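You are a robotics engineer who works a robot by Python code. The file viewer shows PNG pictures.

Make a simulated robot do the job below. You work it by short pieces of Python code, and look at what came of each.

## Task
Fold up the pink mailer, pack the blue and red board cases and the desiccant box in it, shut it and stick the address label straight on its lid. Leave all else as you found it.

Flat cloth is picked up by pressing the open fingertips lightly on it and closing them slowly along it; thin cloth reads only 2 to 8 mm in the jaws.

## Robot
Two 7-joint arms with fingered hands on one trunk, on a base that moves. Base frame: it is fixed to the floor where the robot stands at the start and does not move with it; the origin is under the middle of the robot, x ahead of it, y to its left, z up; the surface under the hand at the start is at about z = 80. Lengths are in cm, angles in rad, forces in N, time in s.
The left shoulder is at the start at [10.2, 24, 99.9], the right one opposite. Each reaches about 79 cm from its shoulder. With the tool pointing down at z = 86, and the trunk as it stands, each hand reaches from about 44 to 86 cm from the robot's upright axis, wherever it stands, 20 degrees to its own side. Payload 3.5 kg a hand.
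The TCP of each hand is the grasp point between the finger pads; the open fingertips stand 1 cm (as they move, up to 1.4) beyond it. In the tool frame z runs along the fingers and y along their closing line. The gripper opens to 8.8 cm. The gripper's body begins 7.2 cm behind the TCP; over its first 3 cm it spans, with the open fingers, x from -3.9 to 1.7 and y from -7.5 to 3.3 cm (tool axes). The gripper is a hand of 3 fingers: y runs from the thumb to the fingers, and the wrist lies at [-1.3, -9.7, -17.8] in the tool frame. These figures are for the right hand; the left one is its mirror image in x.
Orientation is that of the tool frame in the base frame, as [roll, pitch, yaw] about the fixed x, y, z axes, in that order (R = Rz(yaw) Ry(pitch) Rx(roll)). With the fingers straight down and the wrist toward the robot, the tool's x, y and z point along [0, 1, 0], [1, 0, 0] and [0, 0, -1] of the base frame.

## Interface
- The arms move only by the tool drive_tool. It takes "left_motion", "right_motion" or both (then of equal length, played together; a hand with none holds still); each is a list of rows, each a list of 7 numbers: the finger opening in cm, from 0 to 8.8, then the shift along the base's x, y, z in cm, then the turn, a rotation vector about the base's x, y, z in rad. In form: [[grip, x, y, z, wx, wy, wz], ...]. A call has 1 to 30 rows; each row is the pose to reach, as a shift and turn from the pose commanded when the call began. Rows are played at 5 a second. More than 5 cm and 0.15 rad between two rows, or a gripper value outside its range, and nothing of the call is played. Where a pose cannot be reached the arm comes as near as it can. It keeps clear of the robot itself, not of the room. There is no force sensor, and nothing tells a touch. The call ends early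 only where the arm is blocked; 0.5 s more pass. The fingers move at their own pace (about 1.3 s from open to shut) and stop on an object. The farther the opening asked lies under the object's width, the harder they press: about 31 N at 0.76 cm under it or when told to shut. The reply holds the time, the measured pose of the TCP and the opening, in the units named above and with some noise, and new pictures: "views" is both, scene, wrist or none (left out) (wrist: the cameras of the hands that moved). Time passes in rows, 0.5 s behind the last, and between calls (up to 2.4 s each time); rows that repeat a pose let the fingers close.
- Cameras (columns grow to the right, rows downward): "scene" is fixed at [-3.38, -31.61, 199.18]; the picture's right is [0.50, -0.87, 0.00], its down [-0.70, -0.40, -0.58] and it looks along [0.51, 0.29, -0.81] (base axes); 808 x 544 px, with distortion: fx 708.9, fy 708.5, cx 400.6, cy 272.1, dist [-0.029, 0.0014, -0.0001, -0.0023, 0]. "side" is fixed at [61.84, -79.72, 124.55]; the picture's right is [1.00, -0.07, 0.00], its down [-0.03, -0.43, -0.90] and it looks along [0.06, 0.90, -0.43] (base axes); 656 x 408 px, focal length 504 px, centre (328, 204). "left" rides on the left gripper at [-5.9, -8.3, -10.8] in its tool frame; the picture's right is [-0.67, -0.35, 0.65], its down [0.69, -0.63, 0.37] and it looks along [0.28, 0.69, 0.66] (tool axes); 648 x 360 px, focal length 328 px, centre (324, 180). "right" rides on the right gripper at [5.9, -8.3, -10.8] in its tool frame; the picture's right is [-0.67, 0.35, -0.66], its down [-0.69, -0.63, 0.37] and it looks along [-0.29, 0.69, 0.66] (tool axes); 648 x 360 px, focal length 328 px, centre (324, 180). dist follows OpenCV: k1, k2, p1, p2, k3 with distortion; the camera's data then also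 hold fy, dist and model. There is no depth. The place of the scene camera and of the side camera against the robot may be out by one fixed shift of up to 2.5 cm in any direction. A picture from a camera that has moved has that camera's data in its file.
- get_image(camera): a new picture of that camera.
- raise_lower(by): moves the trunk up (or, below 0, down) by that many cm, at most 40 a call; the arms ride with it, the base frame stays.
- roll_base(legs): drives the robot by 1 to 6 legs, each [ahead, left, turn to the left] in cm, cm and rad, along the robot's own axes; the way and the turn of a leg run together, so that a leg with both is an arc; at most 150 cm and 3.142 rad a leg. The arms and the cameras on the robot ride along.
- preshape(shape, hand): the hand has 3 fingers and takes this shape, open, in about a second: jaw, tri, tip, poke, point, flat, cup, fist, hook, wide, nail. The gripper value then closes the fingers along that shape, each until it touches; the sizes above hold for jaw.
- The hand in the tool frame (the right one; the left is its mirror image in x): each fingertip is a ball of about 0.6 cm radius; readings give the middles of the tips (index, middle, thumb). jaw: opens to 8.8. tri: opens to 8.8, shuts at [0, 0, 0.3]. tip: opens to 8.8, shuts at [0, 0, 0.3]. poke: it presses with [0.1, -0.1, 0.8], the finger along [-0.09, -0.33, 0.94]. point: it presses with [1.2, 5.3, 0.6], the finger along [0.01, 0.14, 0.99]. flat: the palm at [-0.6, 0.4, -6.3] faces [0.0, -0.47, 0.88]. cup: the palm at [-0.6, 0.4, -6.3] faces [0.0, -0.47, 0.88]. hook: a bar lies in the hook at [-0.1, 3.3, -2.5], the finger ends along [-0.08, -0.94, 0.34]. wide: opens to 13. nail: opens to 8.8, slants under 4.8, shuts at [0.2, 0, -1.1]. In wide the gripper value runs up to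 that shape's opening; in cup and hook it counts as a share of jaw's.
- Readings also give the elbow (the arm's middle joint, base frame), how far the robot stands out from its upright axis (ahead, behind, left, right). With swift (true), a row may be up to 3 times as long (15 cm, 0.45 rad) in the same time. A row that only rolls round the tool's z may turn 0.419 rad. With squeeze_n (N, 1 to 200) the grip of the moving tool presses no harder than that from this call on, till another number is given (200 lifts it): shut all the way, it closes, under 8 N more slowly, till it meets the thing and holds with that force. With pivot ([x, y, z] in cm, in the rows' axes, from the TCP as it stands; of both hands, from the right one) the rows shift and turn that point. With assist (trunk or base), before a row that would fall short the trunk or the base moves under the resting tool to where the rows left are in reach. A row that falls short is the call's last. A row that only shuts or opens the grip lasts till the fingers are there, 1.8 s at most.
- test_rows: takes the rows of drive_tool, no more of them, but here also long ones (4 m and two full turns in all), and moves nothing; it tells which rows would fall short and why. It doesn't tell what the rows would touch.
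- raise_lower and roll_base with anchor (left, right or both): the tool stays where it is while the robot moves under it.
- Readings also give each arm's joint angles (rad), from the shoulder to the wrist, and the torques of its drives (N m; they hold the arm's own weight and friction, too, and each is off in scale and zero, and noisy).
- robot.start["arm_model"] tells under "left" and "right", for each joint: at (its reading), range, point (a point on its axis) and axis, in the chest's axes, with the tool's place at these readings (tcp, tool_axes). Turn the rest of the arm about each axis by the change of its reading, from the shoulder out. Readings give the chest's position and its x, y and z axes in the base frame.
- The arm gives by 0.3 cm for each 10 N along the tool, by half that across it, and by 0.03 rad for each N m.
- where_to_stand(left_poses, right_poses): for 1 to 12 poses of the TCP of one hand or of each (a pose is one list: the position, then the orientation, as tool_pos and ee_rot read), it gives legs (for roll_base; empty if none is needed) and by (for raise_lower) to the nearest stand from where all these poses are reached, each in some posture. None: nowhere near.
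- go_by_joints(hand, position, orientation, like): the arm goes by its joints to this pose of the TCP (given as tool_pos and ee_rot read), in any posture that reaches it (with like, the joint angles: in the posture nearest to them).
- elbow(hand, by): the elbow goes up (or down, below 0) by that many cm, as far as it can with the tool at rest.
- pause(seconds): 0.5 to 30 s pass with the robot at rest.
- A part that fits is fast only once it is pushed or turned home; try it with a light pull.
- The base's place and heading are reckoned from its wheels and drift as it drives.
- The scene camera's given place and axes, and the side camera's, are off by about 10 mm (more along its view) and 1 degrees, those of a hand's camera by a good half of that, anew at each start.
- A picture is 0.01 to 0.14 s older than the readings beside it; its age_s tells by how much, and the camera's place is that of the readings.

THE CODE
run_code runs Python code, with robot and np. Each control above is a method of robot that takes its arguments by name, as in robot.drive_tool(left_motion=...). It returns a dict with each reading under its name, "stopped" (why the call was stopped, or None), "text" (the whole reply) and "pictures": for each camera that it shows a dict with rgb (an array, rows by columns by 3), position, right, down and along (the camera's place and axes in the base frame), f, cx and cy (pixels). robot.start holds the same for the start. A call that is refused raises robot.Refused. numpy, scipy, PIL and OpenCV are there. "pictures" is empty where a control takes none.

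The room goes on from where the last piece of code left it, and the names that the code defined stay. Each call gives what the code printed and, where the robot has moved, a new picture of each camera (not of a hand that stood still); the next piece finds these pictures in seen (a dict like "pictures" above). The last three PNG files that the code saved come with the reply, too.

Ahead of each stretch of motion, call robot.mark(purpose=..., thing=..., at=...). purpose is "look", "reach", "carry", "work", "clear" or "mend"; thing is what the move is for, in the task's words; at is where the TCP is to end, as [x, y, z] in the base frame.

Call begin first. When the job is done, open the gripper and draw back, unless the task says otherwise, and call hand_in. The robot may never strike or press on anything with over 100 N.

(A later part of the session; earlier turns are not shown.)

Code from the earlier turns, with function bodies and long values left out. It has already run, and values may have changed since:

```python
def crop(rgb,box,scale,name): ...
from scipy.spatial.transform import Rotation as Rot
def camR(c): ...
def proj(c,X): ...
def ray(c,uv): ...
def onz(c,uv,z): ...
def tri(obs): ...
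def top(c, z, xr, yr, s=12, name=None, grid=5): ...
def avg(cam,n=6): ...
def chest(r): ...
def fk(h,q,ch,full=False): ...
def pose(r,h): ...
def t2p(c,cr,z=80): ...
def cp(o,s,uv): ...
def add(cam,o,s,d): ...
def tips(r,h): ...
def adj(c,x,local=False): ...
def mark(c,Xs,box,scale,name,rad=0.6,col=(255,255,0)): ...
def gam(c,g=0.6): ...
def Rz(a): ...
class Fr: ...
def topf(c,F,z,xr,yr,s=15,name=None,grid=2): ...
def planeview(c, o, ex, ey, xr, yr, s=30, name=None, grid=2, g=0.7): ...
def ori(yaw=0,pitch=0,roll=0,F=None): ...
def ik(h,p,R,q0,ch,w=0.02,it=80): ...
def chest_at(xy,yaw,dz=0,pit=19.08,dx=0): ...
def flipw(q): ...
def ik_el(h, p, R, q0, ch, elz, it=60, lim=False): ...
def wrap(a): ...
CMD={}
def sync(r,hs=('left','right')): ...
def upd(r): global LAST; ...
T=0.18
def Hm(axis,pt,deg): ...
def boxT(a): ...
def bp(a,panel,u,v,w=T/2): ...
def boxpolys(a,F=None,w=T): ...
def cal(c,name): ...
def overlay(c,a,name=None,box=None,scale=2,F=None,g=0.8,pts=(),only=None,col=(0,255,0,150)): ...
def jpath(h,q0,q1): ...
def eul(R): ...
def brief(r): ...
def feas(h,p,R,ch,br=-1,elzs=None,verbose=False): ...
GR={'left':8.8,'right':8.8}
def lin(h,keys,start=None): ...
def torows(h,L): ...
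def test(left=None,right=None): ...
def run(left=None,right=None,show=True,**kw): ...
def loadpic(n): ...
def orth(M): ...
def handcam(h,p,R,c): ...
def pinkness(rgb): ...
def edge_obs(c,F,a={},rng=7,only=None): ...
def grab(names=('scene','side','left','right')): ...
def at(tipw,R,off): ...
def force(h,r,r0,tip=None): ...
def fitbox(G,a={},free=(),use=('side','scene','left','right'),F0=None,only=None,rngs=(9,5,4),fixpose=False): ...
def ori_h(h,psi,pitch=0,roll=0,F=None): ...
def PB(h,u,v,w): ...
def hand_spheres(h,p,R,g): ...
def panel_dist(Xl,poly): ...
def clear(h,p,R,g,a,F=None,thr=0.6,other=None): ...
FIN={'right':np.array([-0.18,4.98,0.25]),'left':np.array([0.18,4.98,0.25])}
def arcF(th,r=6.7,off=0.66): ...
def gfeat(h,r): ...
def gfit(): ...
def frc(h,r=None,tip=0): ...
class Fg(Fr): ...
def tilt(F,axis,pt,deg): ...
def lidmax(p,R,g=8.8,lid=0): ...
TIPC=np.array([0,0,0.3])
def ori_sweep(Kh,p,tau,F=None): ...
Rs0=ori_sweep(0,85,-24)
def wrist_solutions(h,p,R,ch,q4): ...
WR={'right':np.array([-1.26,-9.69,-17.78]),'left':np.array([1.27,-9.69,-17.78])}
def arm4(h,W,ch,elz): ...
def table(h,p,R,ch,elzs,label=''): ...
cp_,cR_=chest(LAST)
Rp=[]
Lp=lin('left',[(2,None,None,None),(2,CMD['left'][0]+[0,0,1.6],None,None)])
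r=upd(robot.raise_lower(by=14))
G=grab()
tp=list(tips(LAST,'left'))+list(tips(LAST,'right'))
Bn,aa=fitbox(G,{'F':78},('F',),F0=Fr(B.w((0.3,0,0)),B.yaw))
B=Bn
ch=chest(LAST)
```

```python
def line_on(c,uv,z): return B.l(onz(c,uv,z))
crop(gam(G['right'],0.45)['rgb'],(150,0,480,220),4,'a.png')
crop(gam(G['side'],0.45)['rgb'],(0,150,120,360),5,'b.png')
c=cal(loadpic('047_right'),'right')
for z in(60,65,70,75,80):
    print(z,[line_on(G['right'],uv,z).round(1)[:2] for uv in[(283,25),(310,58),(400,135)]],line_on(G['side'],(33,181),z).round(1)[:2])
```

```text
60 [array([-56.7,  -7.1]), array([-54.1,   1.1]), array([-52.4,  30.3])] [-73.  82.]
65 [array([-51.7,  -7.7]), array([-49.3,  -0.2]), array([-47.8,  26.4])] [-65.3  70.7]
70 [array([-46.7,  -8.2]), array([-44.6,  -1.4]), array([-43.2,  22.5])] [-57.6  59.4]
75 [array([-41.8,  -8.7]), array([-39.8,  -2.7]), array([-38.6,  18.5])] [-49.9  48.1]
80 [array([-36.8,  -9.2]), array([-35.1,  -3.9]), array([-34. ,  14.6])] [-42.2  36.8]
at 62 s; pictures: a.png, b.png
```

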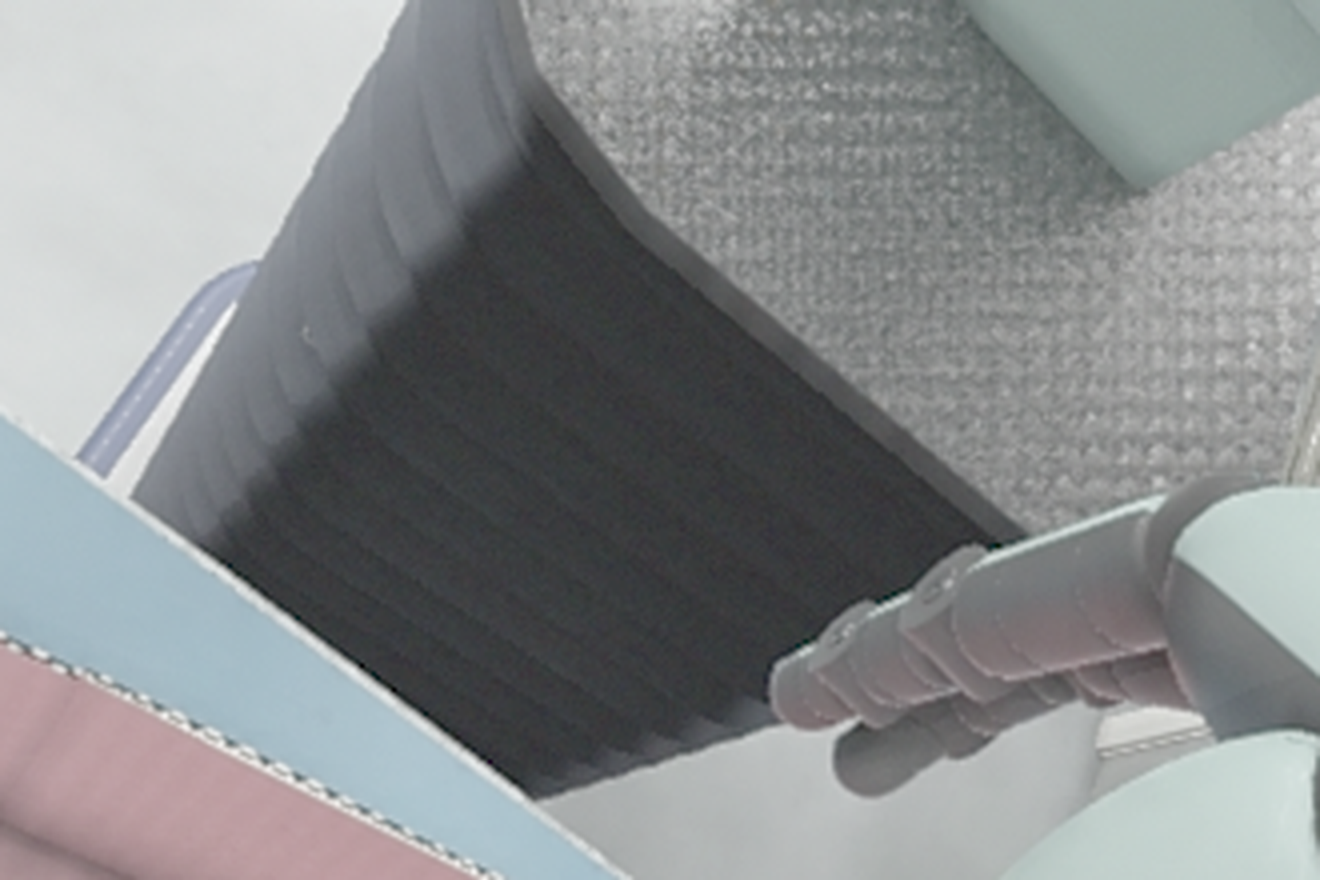

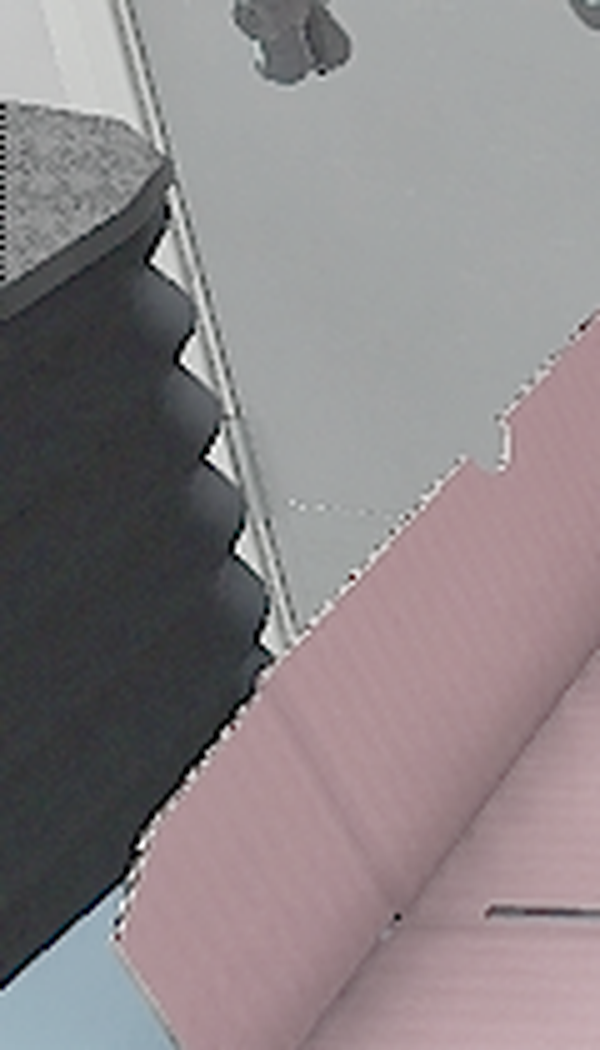

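```python
robot.mark(purpose='reach',thing='pink mailer, lid',at=B.w((22,-21,2.3)).tolist())
r=upd(robot.roll_base(legs=[[7,0,0]],anchor='left')); sync(r); brief(r); print(r['robot x, y, heading'],r['chest position'])
G=grab(); tp=list(tips(LAST,'left'))+list(tips(LAST,'right'))
a1=fitbox(G,{'F':76},(),use=('left','right')); a2=fitbox(G,{'F':76},(),use=('side','scene'))
overlay(G['left'],{'F':76},'b.png',None,2,pts=tp)
overlay(G['right'],{'F':76},'a.png',None,2,pts=tp)
```

```text
t 64.1 stopped None
left jaw tcp [ 2.68  8.38 15.78] err(B) [0. 0. 0.] rot [0. 0. 0.] open 8.1
   tips [[2.47, 3.41, 15.6], [3.81, 3.43, 15.48], [2.39, 13.34, 15.71]] tool [[-0.46, 4.95, 0.18], [0.88, 5.0, 0.3], [-0.04, -4.97, 0.07]]
   q [1.192, 1.098, -1.037, 2.147, 1.906, -1.136, 0.072] tau [10.66, 4.31, 6.28, 0.66, 0.23, 0.29, 0.0] elb [42.07, 28.59, 113.5]
right jaw tcp [ 0.85 -5.36 22.23] err(B) [0. 0. 0.] rot [0. 0. 0.] open 7.99
   tips [[-3.82, -4.62, 20.88], [-3.51, -3.22, 20.77], [5.51, -6.76, 23.36]] tool [[0.52, 4.88, 0.17], [-0.91, 4.98, 0.26], [0.11, -5.0, 0.09]]
   q [1.676, 0.771, -1.248, 1.815, 2.702, -1.904, -0.911] tau [11.59, 3.55, 5.96, -1.35, 0.32, 0.01, -0.06] elb [36.4, -48.87, 121.48]
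[7.41, -10.87, -0.168] [8.04, -10.9, 116.3]
n 83 rms 0.55 shift [ 0.05 -0.13 -0.22] {}
n 149 rms 0.53 shift [ 0.01  0.01 -0.04] {}
at 64 s; pictures: scene, right, side, b.png, a.png
```

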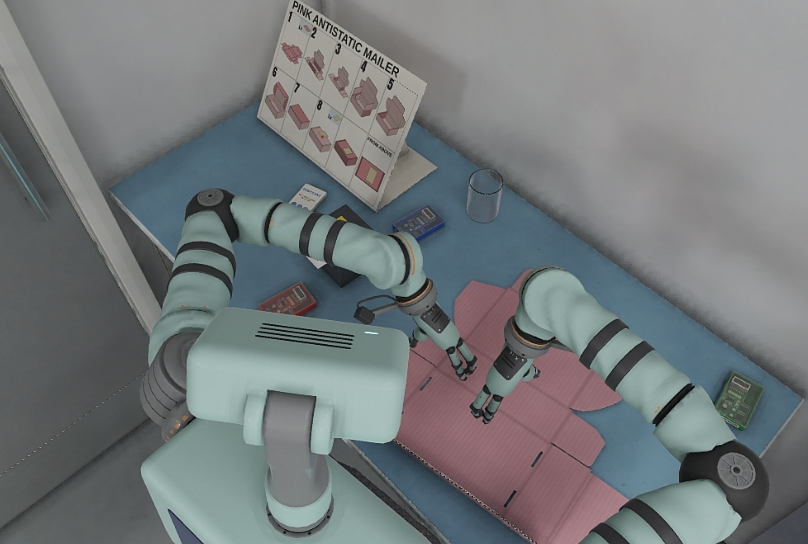

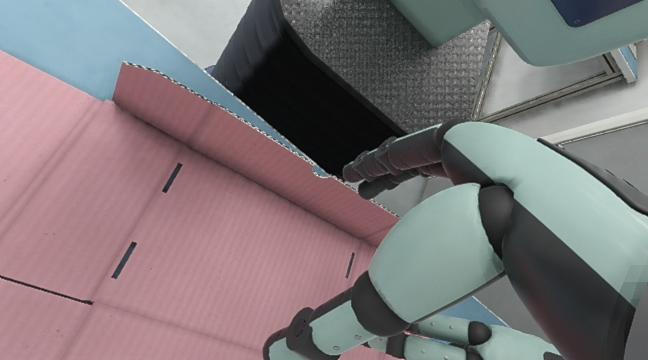

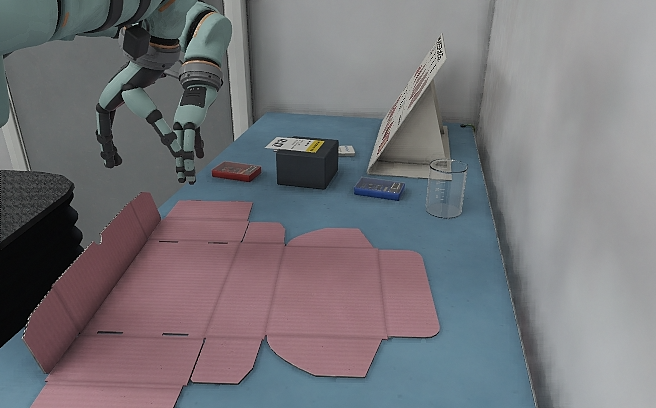

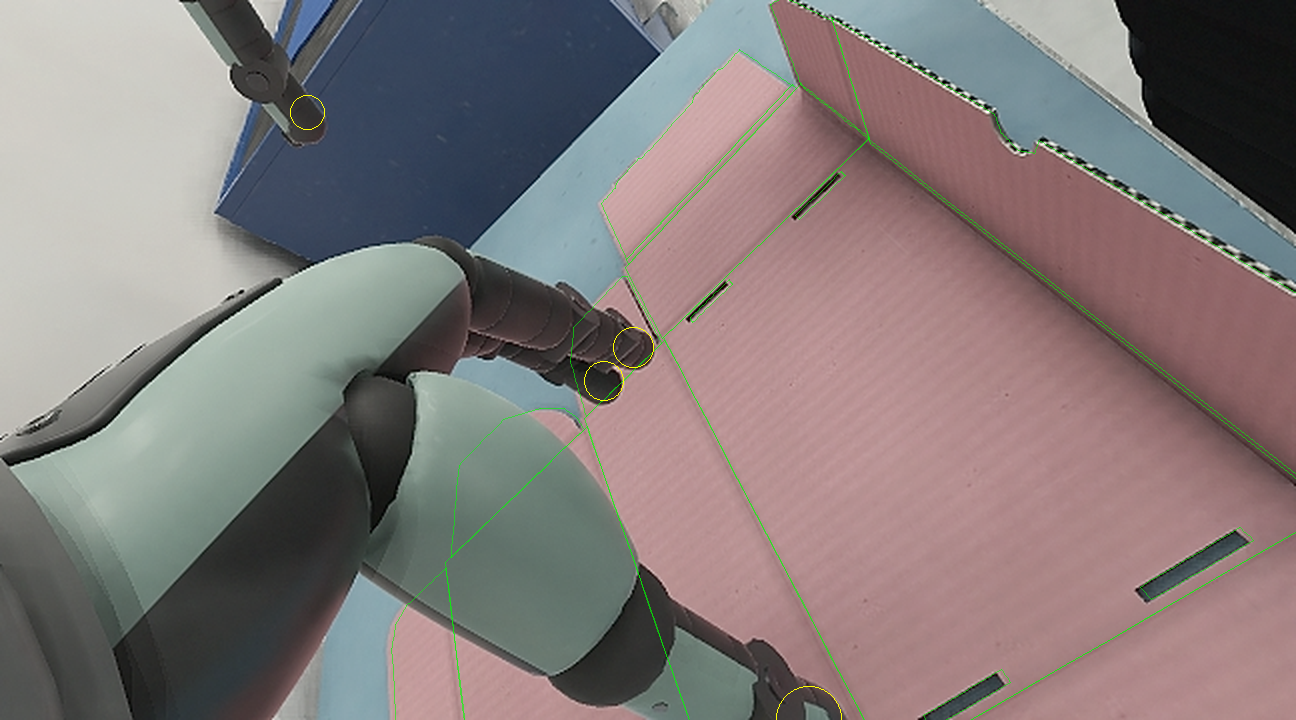

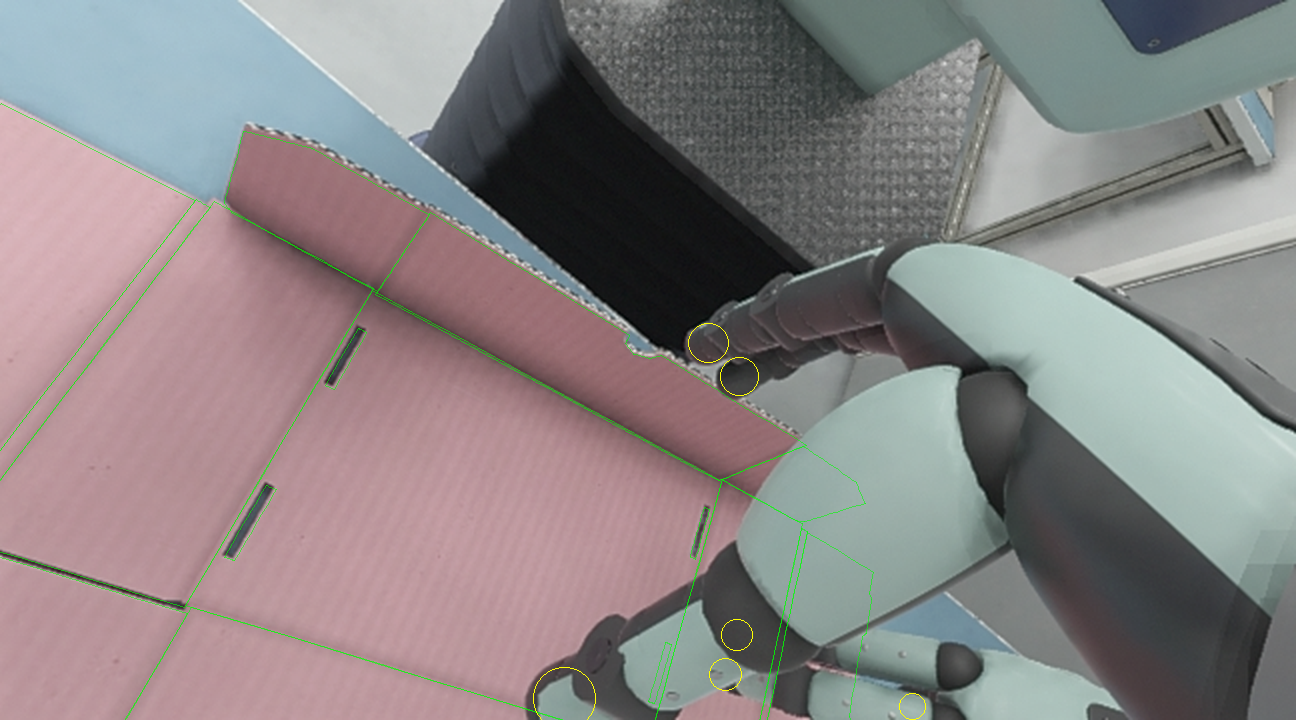

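```python
def touch(h,R,g,a,panel,uv,side=-1,names=('ixtip','mitip','thtip'),F=None,ref=TIPC,gap=0):
    """TCP position so that the named spheres just touch the panel's face (side -1: outer), with the tool point ref over panel point uv"""
    F=F or B; M=boxT(a)[panel]; X0=F.w((M@np.array([uv[0],uv[1],T/2,1]))[:3]); n=F.R@M[:3,2]*side
    N,X,rad=hand_spheres(h,X0-R@ref,R,g); idx=[i for i,s in enumerate(N) if s in names]
    d=((X[idx]-X0)@n-rad[idx]-T/2).min()
    return X0-R@ref+n*(gap-d)
KEY=np.array([[13,13.5,-11.3,0,85,-24],[30,13,-10.8,18,76,-13],[55,12,-10.3,46,60,-2],[85,10.5,-10,74,42,0],[112,8.6,-10,90,28,0],[142,7.0,-10,98,20,0]])
def sweep_pose(K,F=None):
    _,r,v,Kh,p,tau=[np.interp(K,KEY[:,0],KEY[:,i]) for i in range(6)]
    lam=max(0,r-7.65)/r*min(K+10,57)-6*max(np.cos(np.radians(K)),0)
    a={'F':76,'K':K,'lid':lam if r>7.65 else 0}; R=ori_sweep(Kh,p,tau,F)
    return touch('right',R,0,a,'lid' if r>7.65 else 'K',(8.05+r,v),F=F),R,a
ch=chest(LAST)
HOLD=(B.w((-2.2,13.0,0.95)),ori_h('left',82,0,-22),8.8)
print(clear('left',*HOLD,{'F':76},thr=1))
for K in(13,22,30,42,55,70,85,98,112,125,135,142):
    p,R,a=sweep_pose(K); print(K,B.l(p),round(a['lid']),clear('right',p,R,0,a,thr=0.3),'| L',[s for s in clear('left',*HOLD,a,thr=0) if s[0] in 'KlWf'])
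    table('right',p,R,ch,(95,99,103),'     ')
for tip in[(21.5,-21,2.2),(21.5,-16,2.2)]: table('right',at(B.w(tip),Rs0,TIPC),Rs0,ch,(95,97,99,103),'ins')
```

```text
['table:ixtip -0.02', 'base:ixtip -0.20', 'L:thtip 0.01']
13 [ 21.4  -11.57   2.75] 4 ['lid:ix0 -0.09', 'WR:th1 -0.81'] | L []
      | 95 j4=1.1 N[2.2 -0.8 0.1] P[-1.4 0.8 2.8] | 99 j4=1.1 N[2.6 -0.6 -0.2] P[-0.8 0.6 2.7] | 103 j4=1.1 N[-3.0 -0.5 -0.6] P[-0.2 0.5 2.3]
22 [ 20.5  -11.32   4.99] 8 ['lid:th0 -0.10', 'WR:ix2 -0.79'] | L []
      | 95 j4=1.0 N[2.4 -0.9 -0.2] P[-1.2 0.9 2.5] | 99 j4=1.0 N[3.0 -0.8 -0.5] P[-0.6 0.8 2.3] | 103 j4=1.1 N[-2.7 -0.7 -0.8] P[0.0 0.7 2.0]
30 [ 19.41 -11.08   6.77] 11 ['lid:th0 -0.13', 'WR:palm -1.00'] | L []
      | 95 j4=1.0 N[2.6 -1.1 -0.3] P[-1.1 1.1 2.2] | 99 j4=1.0 N[-3.1 -0.9 -0.6] P[-0.5 0.9 2.0] | 103 j4=1.0 N[-2.6 -1.0 -0.9] P[0.0 1.0 1.8]
42 [ 17.28 -10.84   8.87] 16 ['lid:th0 -0.09', 'WR:th2 -0.96'] | L []
      | 95 j4=0.9 N[2.7 -1.4 -0.4] P[-1.2 1.4 2.0] | 99 j4=1.0 N[-3.1 -1.2 -0.7] P[-0.6 1.2 1.8] | 103 j4=1.0 N[-2.6 -1.2 -0.9] P[-0.1 1.2 1.6]
55 [ 14.82 -10.56  10.31] 17 ['lid:th0 -0.01', 'WR:th1 -0.04'] | L []
      | 95 j4=0.9 N[2.7 -1.7 -0.4] P[-1.5 1.7 1.7] | 99 j4=1.0 N[3.1 -1.4 -0.7] P[-0.8 1.4 1.6] | 103 j4=1.0 N[-2.7 -1.4 -0.9] P[-0.4 1.4 1.4]
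70 [ 11.97 -10.38  10.97] 16 ['lid:thtip 0.00', 'WR:th0 0.05'] | L []
      | 95 j4=1.1 N[2.6 -1.7 -0.5] P[-1.5 1.7 1.6] | 99 j4=1.2 N[2.9 -1.4 -0.8] P[-1.0 1.4 1.6] | 103 j4=1.2 N[-3.0 -1.3 -1.0] P[-0.7 1.3 1.4]
85 [  9.22 -10.2   10.9 ] 15 ['lid:thtip 0.00', 'WR:th0 0.12'] | L []
      | 95 j4=1.4 N[2.5 -1.6 -0.6] P[-1.6 1.6 1.6] | 99 j4=1.4 N[2.7 -1.4 -0.8] P[-1.2 1.4 1.5] | 103 j4=1.4 N[2.9 -1.2 -1.0] P[-0.9 1.2 1.4]
98 [  7.25 -10.17  10.04] 12 ['lid:thtip 0.00', 'WR:th0 0.15'] | L []
      | 95 j4=1.6 N[2.4 -1.5 -0.6] P[-1.7 1.5 1.6] | 99 j4=1.6 N[2.5 -1.3 -0.8] P[-1.3 1.3 1.6] | 103 j4=1.6 N[2.7 -1.1 -1.0] P[-1.1 1.1 1.5]
112 [  5.57 -10.14   8.73] 6 ['K:thtip 0.29', 'lid:ixtip -0.00', 'WR:th0 0.23'] | L []
      | 95 j4=1.7 N[2.2 -1.5 -0.7] P[-1.8 1.5 1.6] | 99 j4=1.7 N[2.3 -1.2 -0.8] P[-1.5 1.2 1.6] | 103 j4=1.7 N[2.4 -1.0 -1.0] P[-1.3 1.0 1.6]
125 [  4.23 -10.12   7.39] 2 ['K:thtip 0.02', 'lid:ixtip -0.00', 'WR:th0 0.24'] | L []
      | 95 j4=1.8 N[2.1 -1.4 -0.7] P[-1.8 1.4 1.6] | 99 j4=1.8 N[2.2 -1.1 -0.8] P[-1.6 1.1 1.7] | 103 j4=1.8 N[2.3 -1.0 -1.0] P[-1.4 1.0 1.7]
135 [  3.45 -10.11   6.22] 0 ['K:thtip 0.00', 'lid:ixtip 0.01'] | L ['WL:wrist -1.24']
      | 95 j4=1.9 N[2.0 -1.3 -0.7] P[-1.9 1.3 1.7] | 99 j4=1.9 N[2.1 -1.1 -0.8] P[-1.7 1.1 1.7] | 103 j4=1.9 N[2.2 -0.9 -1.0] P[-1.4 0.9 1.7]
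142 [  3.05 -10.1    5.39] 0 ['K:thtip -0.00', 'lid:ixtip 0.07'] | L ['lid:palm -0.50', 'WL:palm -1.21']
      | 95 j4=1.9 N[1.9 -1.3 -0.7] P[-1.9 1.3 1.7] | 99 j4=1.9 N[2.0 -1.1 -0.8] P[-1.7 1.1 1.7] | 103 j4=1.9 N[2.1 -0.9 -0.9] P[-1.5 0.9 1.8]
ins | 95 j4=0.9 N[2.1 -1.2 0.1] P[-1.7 1.2 2.6] | 97 j4=0.9 N[2.4 -1.1 -0.0] P[-1.3 1.1 2.6] | 99 j4=0.9 N[2.7 -1.0 -0.1] P[-0.9 1.0 2.5] | 103 j4=0.9 N[-3.0 -0.9 -0.4] P[-0.3 0.9 2.2]
ins | 95 j4=1.0 N[2.2 -1.0 0.1] P[-1.5 1.0 2.7] | 97 j4=1.0 N[2.4 -0.9 -0.0] P[-1.2 0.9 2.7] | 99 j4=1.0 N[2.7 -0.8 -0.2] P[-0.8 0.8 2.6] | 103 j4=1.0 N[-3.0 -0.7 -0.5] P[-0.2 0.7 2.3]
at 64 s; pictures: none, as the robot has not moved
```

```python
def qfor(h,p,R,elz,br,ch=None):
    ch=ch or chest(LAST); q4,el=arm4(h,p+R@WR[h],ch,elz)
    return [q for q in wrist_solutions(h,p,R,ch,q4) if q[5]*br>0][0]
def jcheck(h,q1,a,g=8.8,n=13):
    q0=np.array(LAST[h+'_joint angles']); o='left' if h=='right' else 'right'; ch=chest(LAST)
    p0=fk(h,q0,ch)[0]; p1=fk(h,q1,ch)[0]
    for t in np.linspace(0,1,n):
        p,R,pts,_=fk(h,q0*(1-t)+t*q1,ch,True); d=(p1-p0)/np.linalg.norm(p1-p0); dev=np.linalg.norm((p-p0)-((p-p0)@d)*d)
        print(' ',B.l(p).round(),'dev %.0f'%dev,'wr',B.l(pts[5]).round(),'el',B.l(pts[3]).round(),clear(h,p,R,g,a,thr=2,other=(*CMD[o],GR[o])))
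pH=at(B.w((21,-21.5,7)),Rs0,TIPC); qH=qfor('right',pH,Rs0,103,1); print(qH); jcheck('right',qH,{'F':76})
qN=qfor('right',pH,Rs0,97,-1); print(qN); jcheck('right',qN,{'F':76})
```

```text
[ 0.83  0.91 -0.89  1.1  -0.71  0.81  2.58]
  [ 1. -6. 22.] dev 0 wr [ 6. -6. 42.] el [ -3. -33.  41.] []
  [ 5. -5. 21.] dev 3 wr [ 8. -8. 40.] el [ -3. -34.  39.] ['hand:mi1-ix2 2.26']
  [10. -5. 19.] dev 7 wr [ 10. -10.  39.] el [ -4. -35.  37.] []
  [16. -5. 18.] dev 10 wr [ 12. -12.  37.] el [ -4. -36.  36.] []
  [21. -6. 18.] dev 13 wr [ 13. -15.  35.] el [ -5. -37.  34.] []
  [26. -8. 18.] dev 16 wr [ 15. -17.  32.] el [ -6. -37.  32.] []
  [ 29. -10.  19.] dev 18 wr [ 16. -20.  30.] el [ -7. -38.  31.] []
  [ 31. -12.  19.] dev 18 wr [ 16. -23.  27.] el [ -8. -39.  29.] []
  [ 32. -14.  19.] dev 18 wr [ 16. -26.  24.] el [ -9. -40.  28.] []
  [ 31. -16.  18.] dev 16 wr [ 16. -29.  21.] el [-10. -41.  26.] []
  [ 28. -17.  16.] dev 12 wr [ 15. -33.  19.] el [-11. -41.  25.] []
  [ 25. -19.  12.] dev 7 wr [ 14. -36.  16.] el [-13. -42.  24.] []
  [ 21. -22.   7.] dev 0 wr [ 13. -39.  13.] el [-14. -43.  23.] []
[ 0.66  0.68 -0.32  1.09  2.26 -1.08  0.22]
  [ 1. -6. 22.] dev 0 wr [ 6. -6. 42.] el [ -3. -33.  41.] []
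  [ 2. -4. 22.] dev 2 wr [ 8. -7. 41.] el [ -3. -33.  39.] []
  [ 3. -4. 22.] dev 3 wr [10. -9. 40.] el [ -3. -34.  37.] []
  [ 5. -3. 21.] dev 5 wr [ 12. -11.  39.] el [ -4. -35.  34.] ['hand:mitip-ix2 1.47']
  [ 7. -3. 21.] dev 6 wr [ 13. -13.  37.] el [ -4. -35.  32.] ['hand:mitip-mi2 1.53']
  [ 9. -3. 21.] dev 7 wr [ 15. -16.  35.] el [ -5. -36.  30.] []
  [11. -4. 20.] dev 7 wr [ 16. -19.  33.] el [ -6. -36.  28.] []
  [13. -6. 19.] dev 8 wr [ 17. -22.  30.] el [ -7. -37.  26.] []
  [15. -8. 17.] dev 8 wr [ 17. -25.  27.] el [ -9. -37.  24.] []
  [ 17. -10.  15.] dev 7 wr [ 17. -29.  24.] el [-10. -38.  22.] []
  [ 19. -14.  13.] dev 6 wr [ 16. -32.  20.] el [-12. -38.  20.] []
  [ 20. -17.  10.] dev 3 wr [ 15. -36.  17.] el [-14. -39.  18.] []
  [ 21. -22.   7.] dev 0 wr [ 13. -39.  13.] el [-16. -39.  17.] []
at 64 s; pictures: none, as the robot has not moved
```

```python
robot.mark(purpose='reach',thing='pink mailer, lid',at=pH.tolist())
r=upd(robot.go_by_joints(hand='right',position=pH.tolist(),orientation=eul(Rs0),like=qH.tolist())); CMD['right']=(pH,Rs0); brief(r); sync(r,['right'])
a={'F':76}
pP=B.w(bp(a,'F',-8.05-6.3,-9.0)); RP=ori_h('left',180,-14)
Lp=lin('left',[(12,pP-RP[:,2]*4.5,RP,4.5),(3,pP,RP,4.0)])
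Rp=lin('right',[(8,at(B.w((21.5,-21.5,2.4)),Rs0,TIPC),Rs0,0)])
Rp+=[Rp[-1]]*(len(Lp)-len(Rp))
for i,(l,r_) in enumerate(zip(Lp,Rp)): print(i,clear('left',*l,a,thr=1),clear('right',*r_,a,other=l,thr=1))
t=test(Lp,Rp)
```

```text
t 68.8 stopped None
left jaw tcp [ 2.64  8.33 15.72] err(B) [-0.04 -0.04 -0.06] rot [-0.01  0.11 -0.  ] open 8.1
   tips [[2.43, 3.37, 15.55], [3.77, 3.38, 15.42], [2.35, 13.3, 15.65]] tool [[-0.46, 4.95, 0.18], [0.88, 5.0, 0.3], [-0.04, -4.97, 0.07]]
   q [1.19, 1.094, -1.038, 2.143, 1.904, -1.136, 0.068] tau [10.55, 4.88, 6.51, 0.84, 0.18, 0.36, 0.01] elb [42.22, 28.69, 113.32]
right jaw tcp [ 21.09 -21.82   7.17] err(B) [ 0.06 -0.05  0.05] rot [-0.07  0.15  0.14] open 7.99
   tips [[25.92, -21.03, 7.56], [26.06, -21.52, 6.22], [16.08, -22.19, 7.11]] tool [[0.52, 4.88, 0.17], [-0.91, 4.98, 0.26], [-0.04, -5.02, 0.09]]
   q [0.829, 0.929, -0.902, 1.124, -0.693, 0.798, 2.574] tau [11.9, 7.79, 5.72, 0.44, 0.35, 0.18, -0.08] elb [24.4, -58.12, 103.35]
0 [] []
1 [] []
2 [] []
3 [] []
4 [] []
5 [] []
6 [] []
7 [] []
8 [] []
9 [] []
10 [] []
11 [] []
12 [] []
13 [] []
14 [] []
every row is in reach
left fingertips at the last pose, as now bent (base frame): [[28.3, -23.6, 84.8], [28.0, -25.0, 84.7], [37.7, -25.3, 87.3]]
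right fingertips at the last pose, as now bent (base frame): [[67.1, -40.8, 83.0], [67.2, -41.3, 81.7], [57.2, -40.7, 82.5]]
at 69 s; pictures: scene, right, side
```

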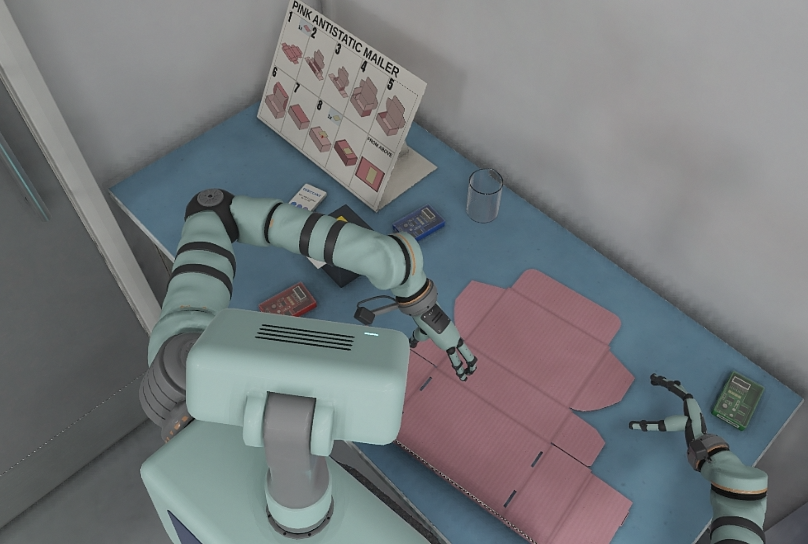

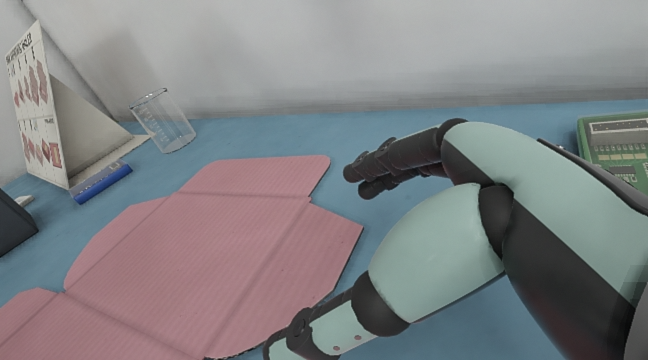

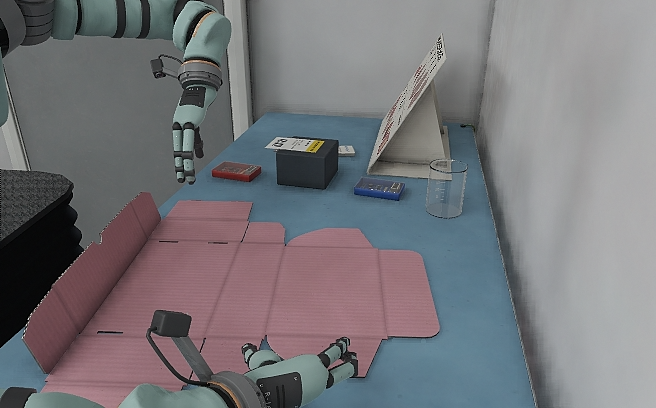

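```python
robot.mark(purpose='reach',thing='pink mailer, front wall',at=pP.tolist())
Lp+=[(pP,RP,0.0)]; Rp+=[Rp[-1]]
r=run(Lp,Rp)
G=grab(); tp=list(tips(LAST,'left'))+list(tips(LAST,'right'))
overlay(G['side'],a,'b.png',(0,150,440,408),3.2,pts=tp)
overlay(G['left'],a,'a.png',None,2,pts=tp)
```

```text
NOTE ["left joints allow a turn about the tool's z of: [3.316, -2.967]", "right joints allow a turn about the tool's z of: [0.349, -0.349]"]
t 75.3 stopped None
left jaw tcp [-9.71 -8.97  6.02] err(B) [-0.14  0.03 -0.18] rot [ 0.34  0.04 -0.16] open 0.01
   tips [[-10.1, -8.51, 5.56], [-10.1, -10.06, 5.63], [-9.22, -8.94, 6.0]] tool [[-0.46, 0.49, 0.36], [1.09, 0.47, 0.28], [-0.04, -0.47, 0.14]]
   q [1.426, 0.166, -1.377, 1.644, 2.19, -1.728, -0.848] tau [11.41, 1.72, 6.49, 1.56, 0.35, 0.12, 0.09] elb [44.69, 1.32, 108.23]
right jaw tcp [ 21.52 -21.83   2.49] err(B) [-0.   -0.06 -0.03] rot [0.05 0.16 0.14] open 0.0
   tips [[21.23, -21.48, 2.8], [21.64, -22.03, 1.65], [21.69, -21.88, 2.4]] tool [[0.43, -0.26, 0.22], [-0.85, 0.11, 0.15], [-0.11, 0.17, -0.02]]
   q [0.824, 0.798, -0.897, 0.908, -0.693, 0.897, 2.41] tau [11.86, 7.21, 4.8, 1.24, 0.37, 0.18, -0.01] elb [25.8, -55.06, 101.0]
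at 75 s; pictures: scene, right, left, side, b.png, a.png
```

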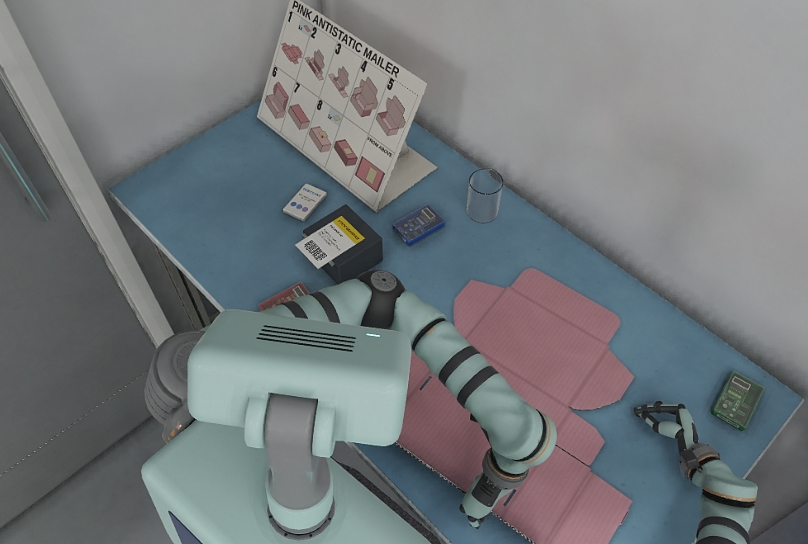

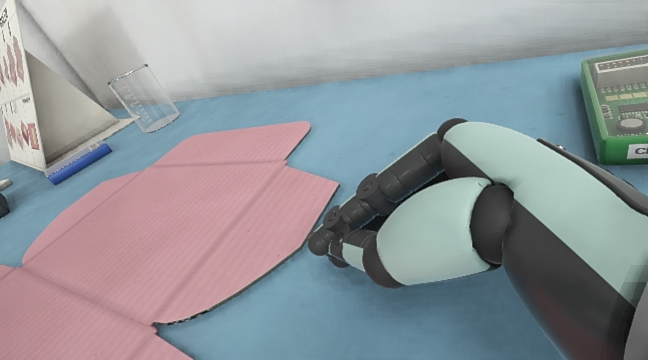

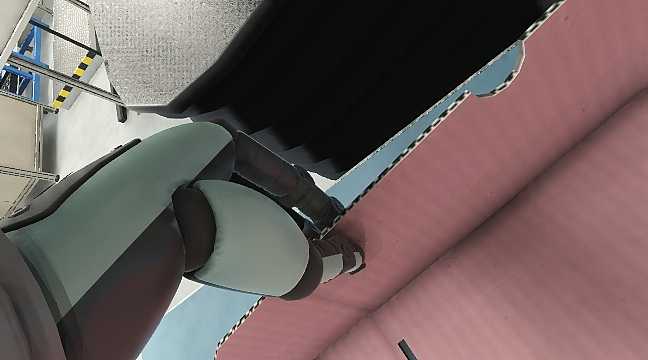

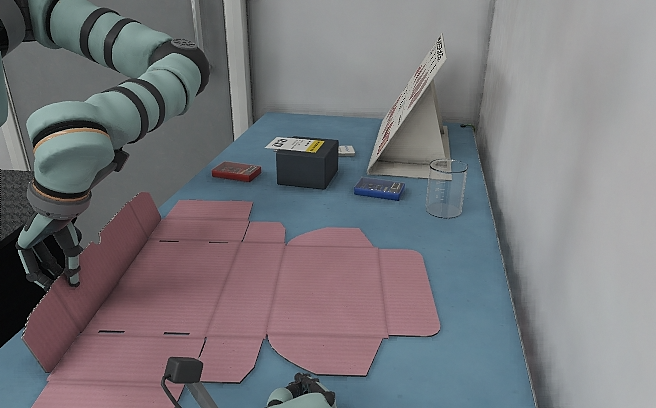

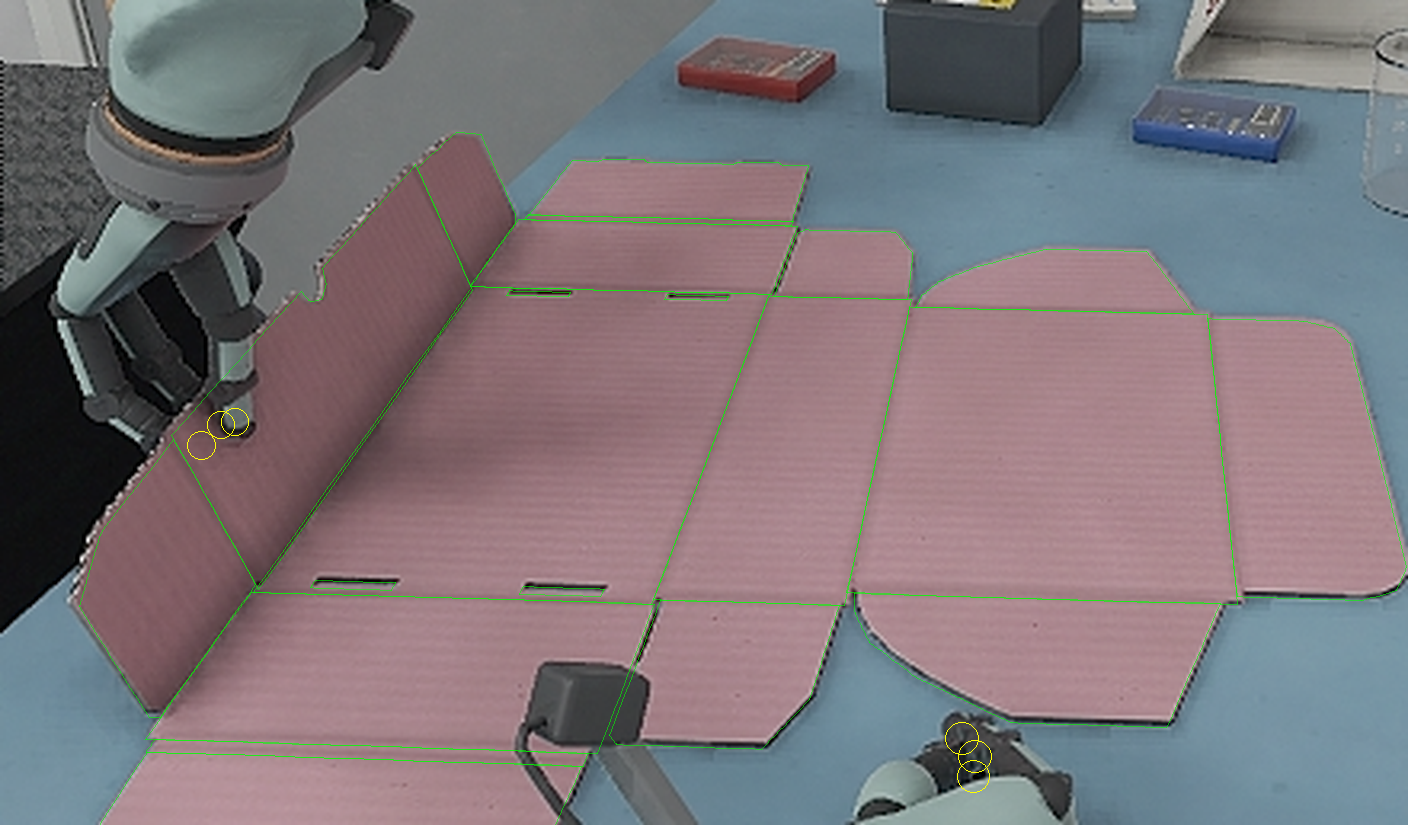

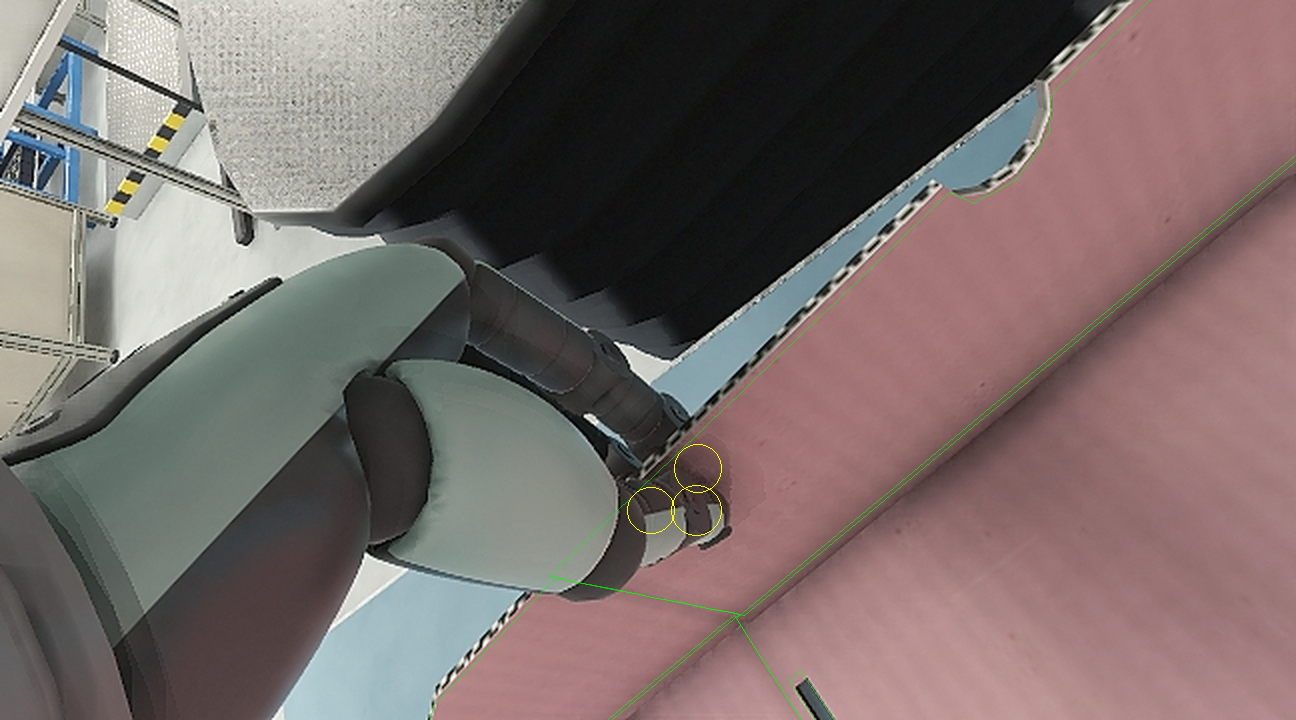

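```python
def carry(F0,F1,p,R):
    M=F1.R@F0.R.T; return F1.o+M@(p-F0.o),M@R
def Flift(t,ang=11,up=1.2):
    F=tilt(B,(-1,0,0),(0,19,0),ang*t); return Fg(F.o+[0,0,up*t],F.R)
Lp=[(*carry(B,Flift(t),pP,RP),0.0) for t in np.linspace(0,1,7)[1:]]
print(B.l(Lp[-1][0]),clear('right',*CMD['right'],0,a,F=Flift(1),thr=3),clear('right',*CMD['right'],0,a,F=Flift(0.5),thr=3))
t=test(Lp,None)
robot.mark(purpose='work',thing='pink mailer, tilted by its front wall',at=Lp[-1][0].tolist())
r=run(Lp,None)
G=grab(); tp=list(tips(LAST,'left'))+list(tips(LAST,'right'))
overlay(G['side'],a,'b.png',(0,150,480,408),3,pts=tp,F=Flift(1))
overlay(G['right'],a,'a.png',None,2,pts=tp,F=Flift(1))
```

```text
[-9.57 -7.3  12.63] ['table:mitip 1.03'] ['table:mitip 1.03']
every row is in reach
left fingertips at the last pose, as now bent (base frame): [[32.7, -22.5, 92.1], [32.5, -24.1, 92.4], [33.5, -23.1, 92.5]]
NOTE ["left joints allow a turn about the tool's z of: [2.618, -2.618]"]
t 77.0 stopped None
left jaw tcp [-9.73 -7.22 12.47] err(B) [-0.15  0.08 -0.16] rot [ 0.4   0.04 -0.16] open 0.01
   tips [[-10.12, -6.86, 11.93], [-10.21, -8.11, 12.24], [-9.27, -7.16, 12.3]] tool [[-0.46, 0.49, 0.36], [0.83, 0.56, 0.26], [-0.09, -0.41, 0.26]]
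   q [1.419, 0.349, -1.218, 1.916, 2.187, -1.681, -0.827] tau [12.05, 2.21, 6.66, 1.21, 0.36, 0.19, 0.04] elb [46.26, 6.59, 109.72]
right jaw tcp [ 21.51 -21.82   2.5 ] err(B) [-0.01 -0.05 -0.02] rot [0.05 0.16 0.14] open 0.0
   tips [[21.22, -21.47, 2.81], [21.63, -22.02, 1.66], [21.68, -21.87, 2.41]] tool [[0.43, -0.26, 0.22], [-0.85, 0.11, 0.15], [-0.11, 0.17, -0.02]]
   q [0.824, 0.803, -0.895, 0.916, -0.693, 0.895, 2.416] tau [11.59, 7.85, 5.08, 1.06, 0.34, 0.16, 0.03] elb [25.65, -55.7, 101.07]
at 77 s; pictures: scene, left, side, b.png, a.png
```

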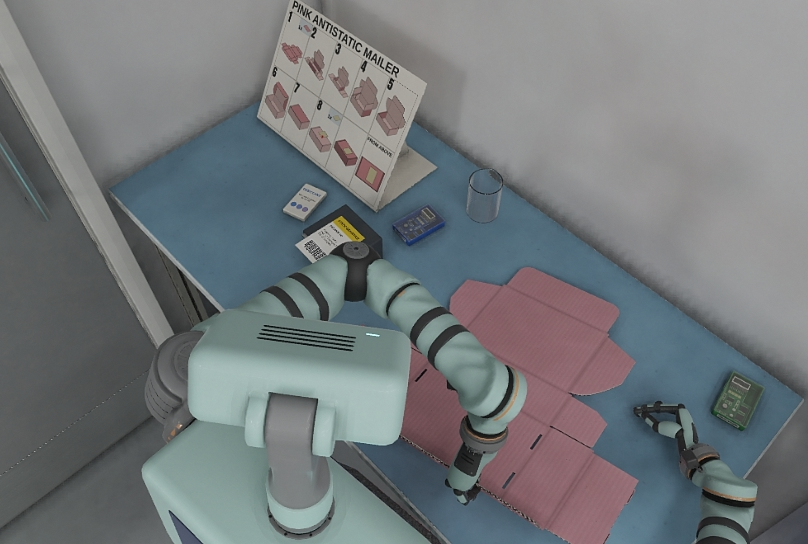

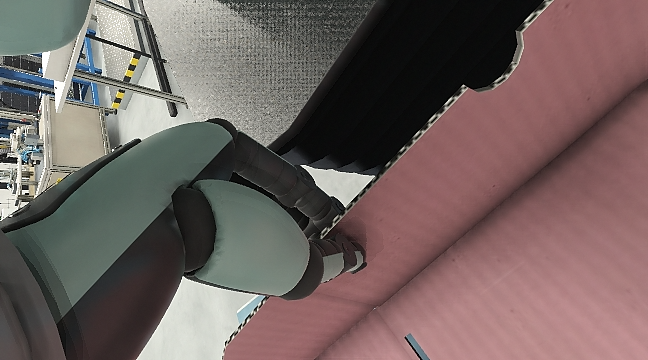

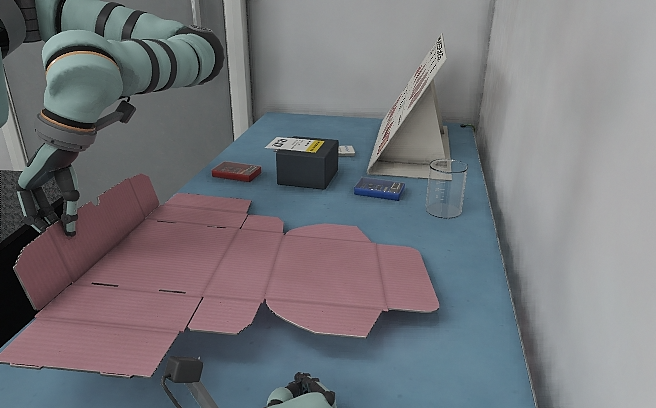

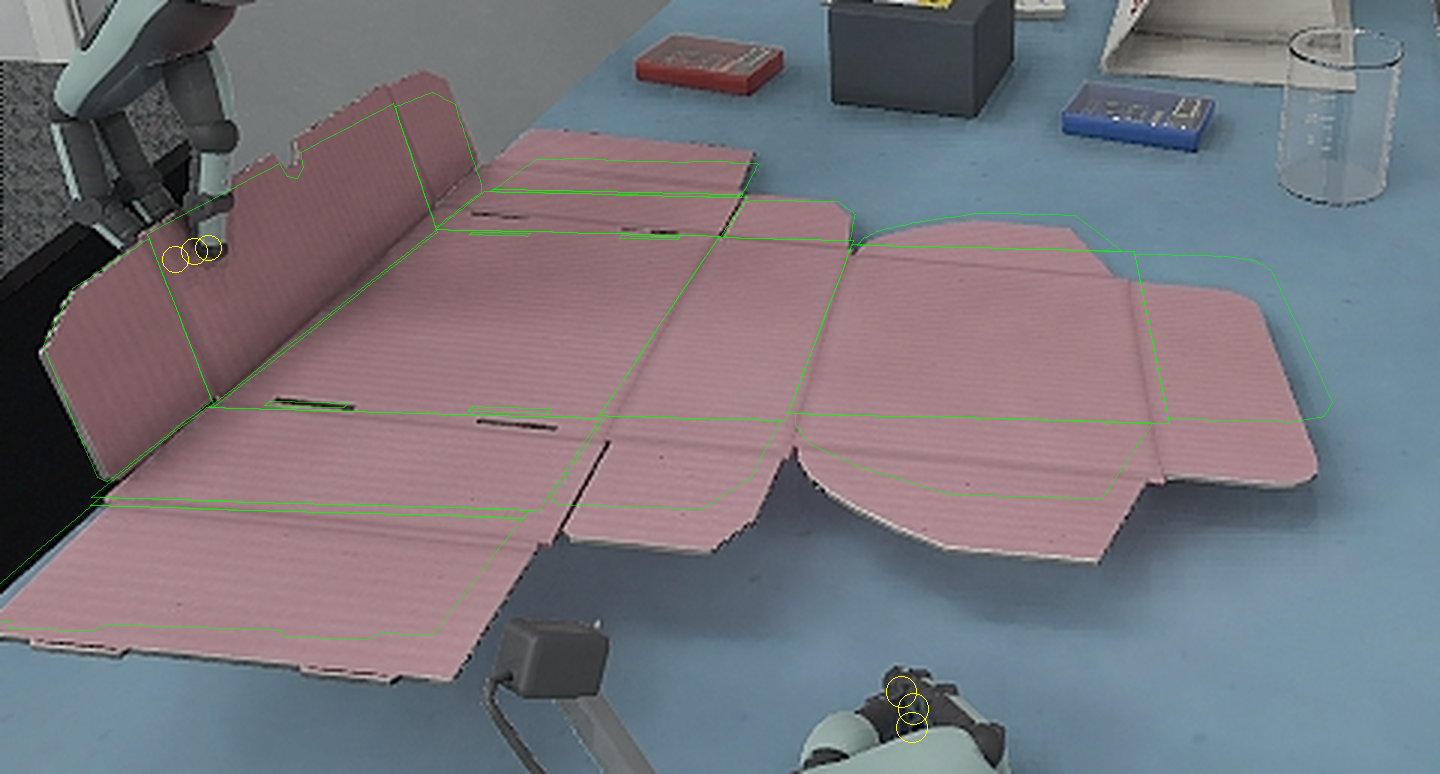

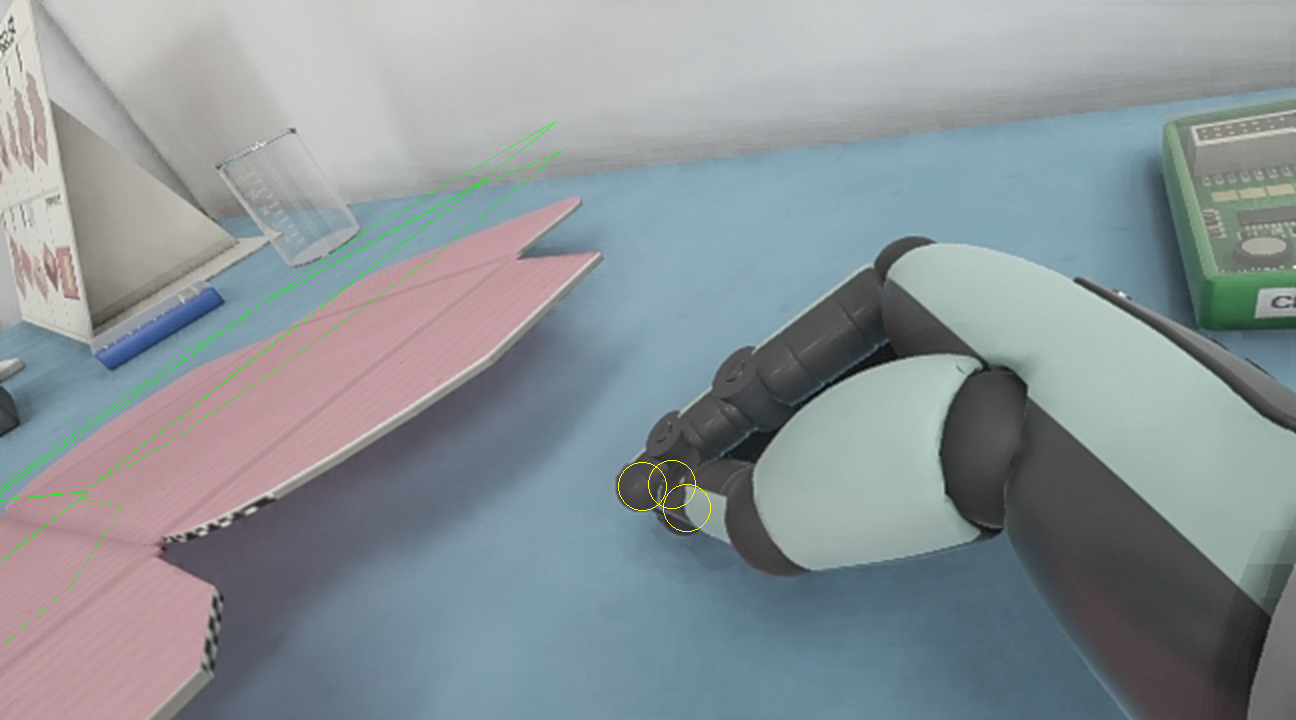

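```python
for s,q in[((316,332.7),(246.5,179)),((366.3,336.7),(300,127.5)),((265.3,299.5),(82,271)),((238.3,333.3),(105,337))]:
    X,e=tri([(G['side'],s),(G['right'],q)]); print(B.l(X),e)
```

```text
[ 22.68 -17.01   5.48] [array([0.3, 1.3]), array([-2.7, -1.2])]
[ 28.4  -16.9    5.05] [array([0.2, 1.1]), array([-1.7, -0.9])]
[ 15.93 -10.2    4.88] [array([0.7, 0.8]), array([-3.4,  0.3])]
[ 14.   -17.76   5.76] [array([0.6, 0.9]), array([-4.3,  0.3])]
at 77 s; pictures: none, as the robot has not moved
```

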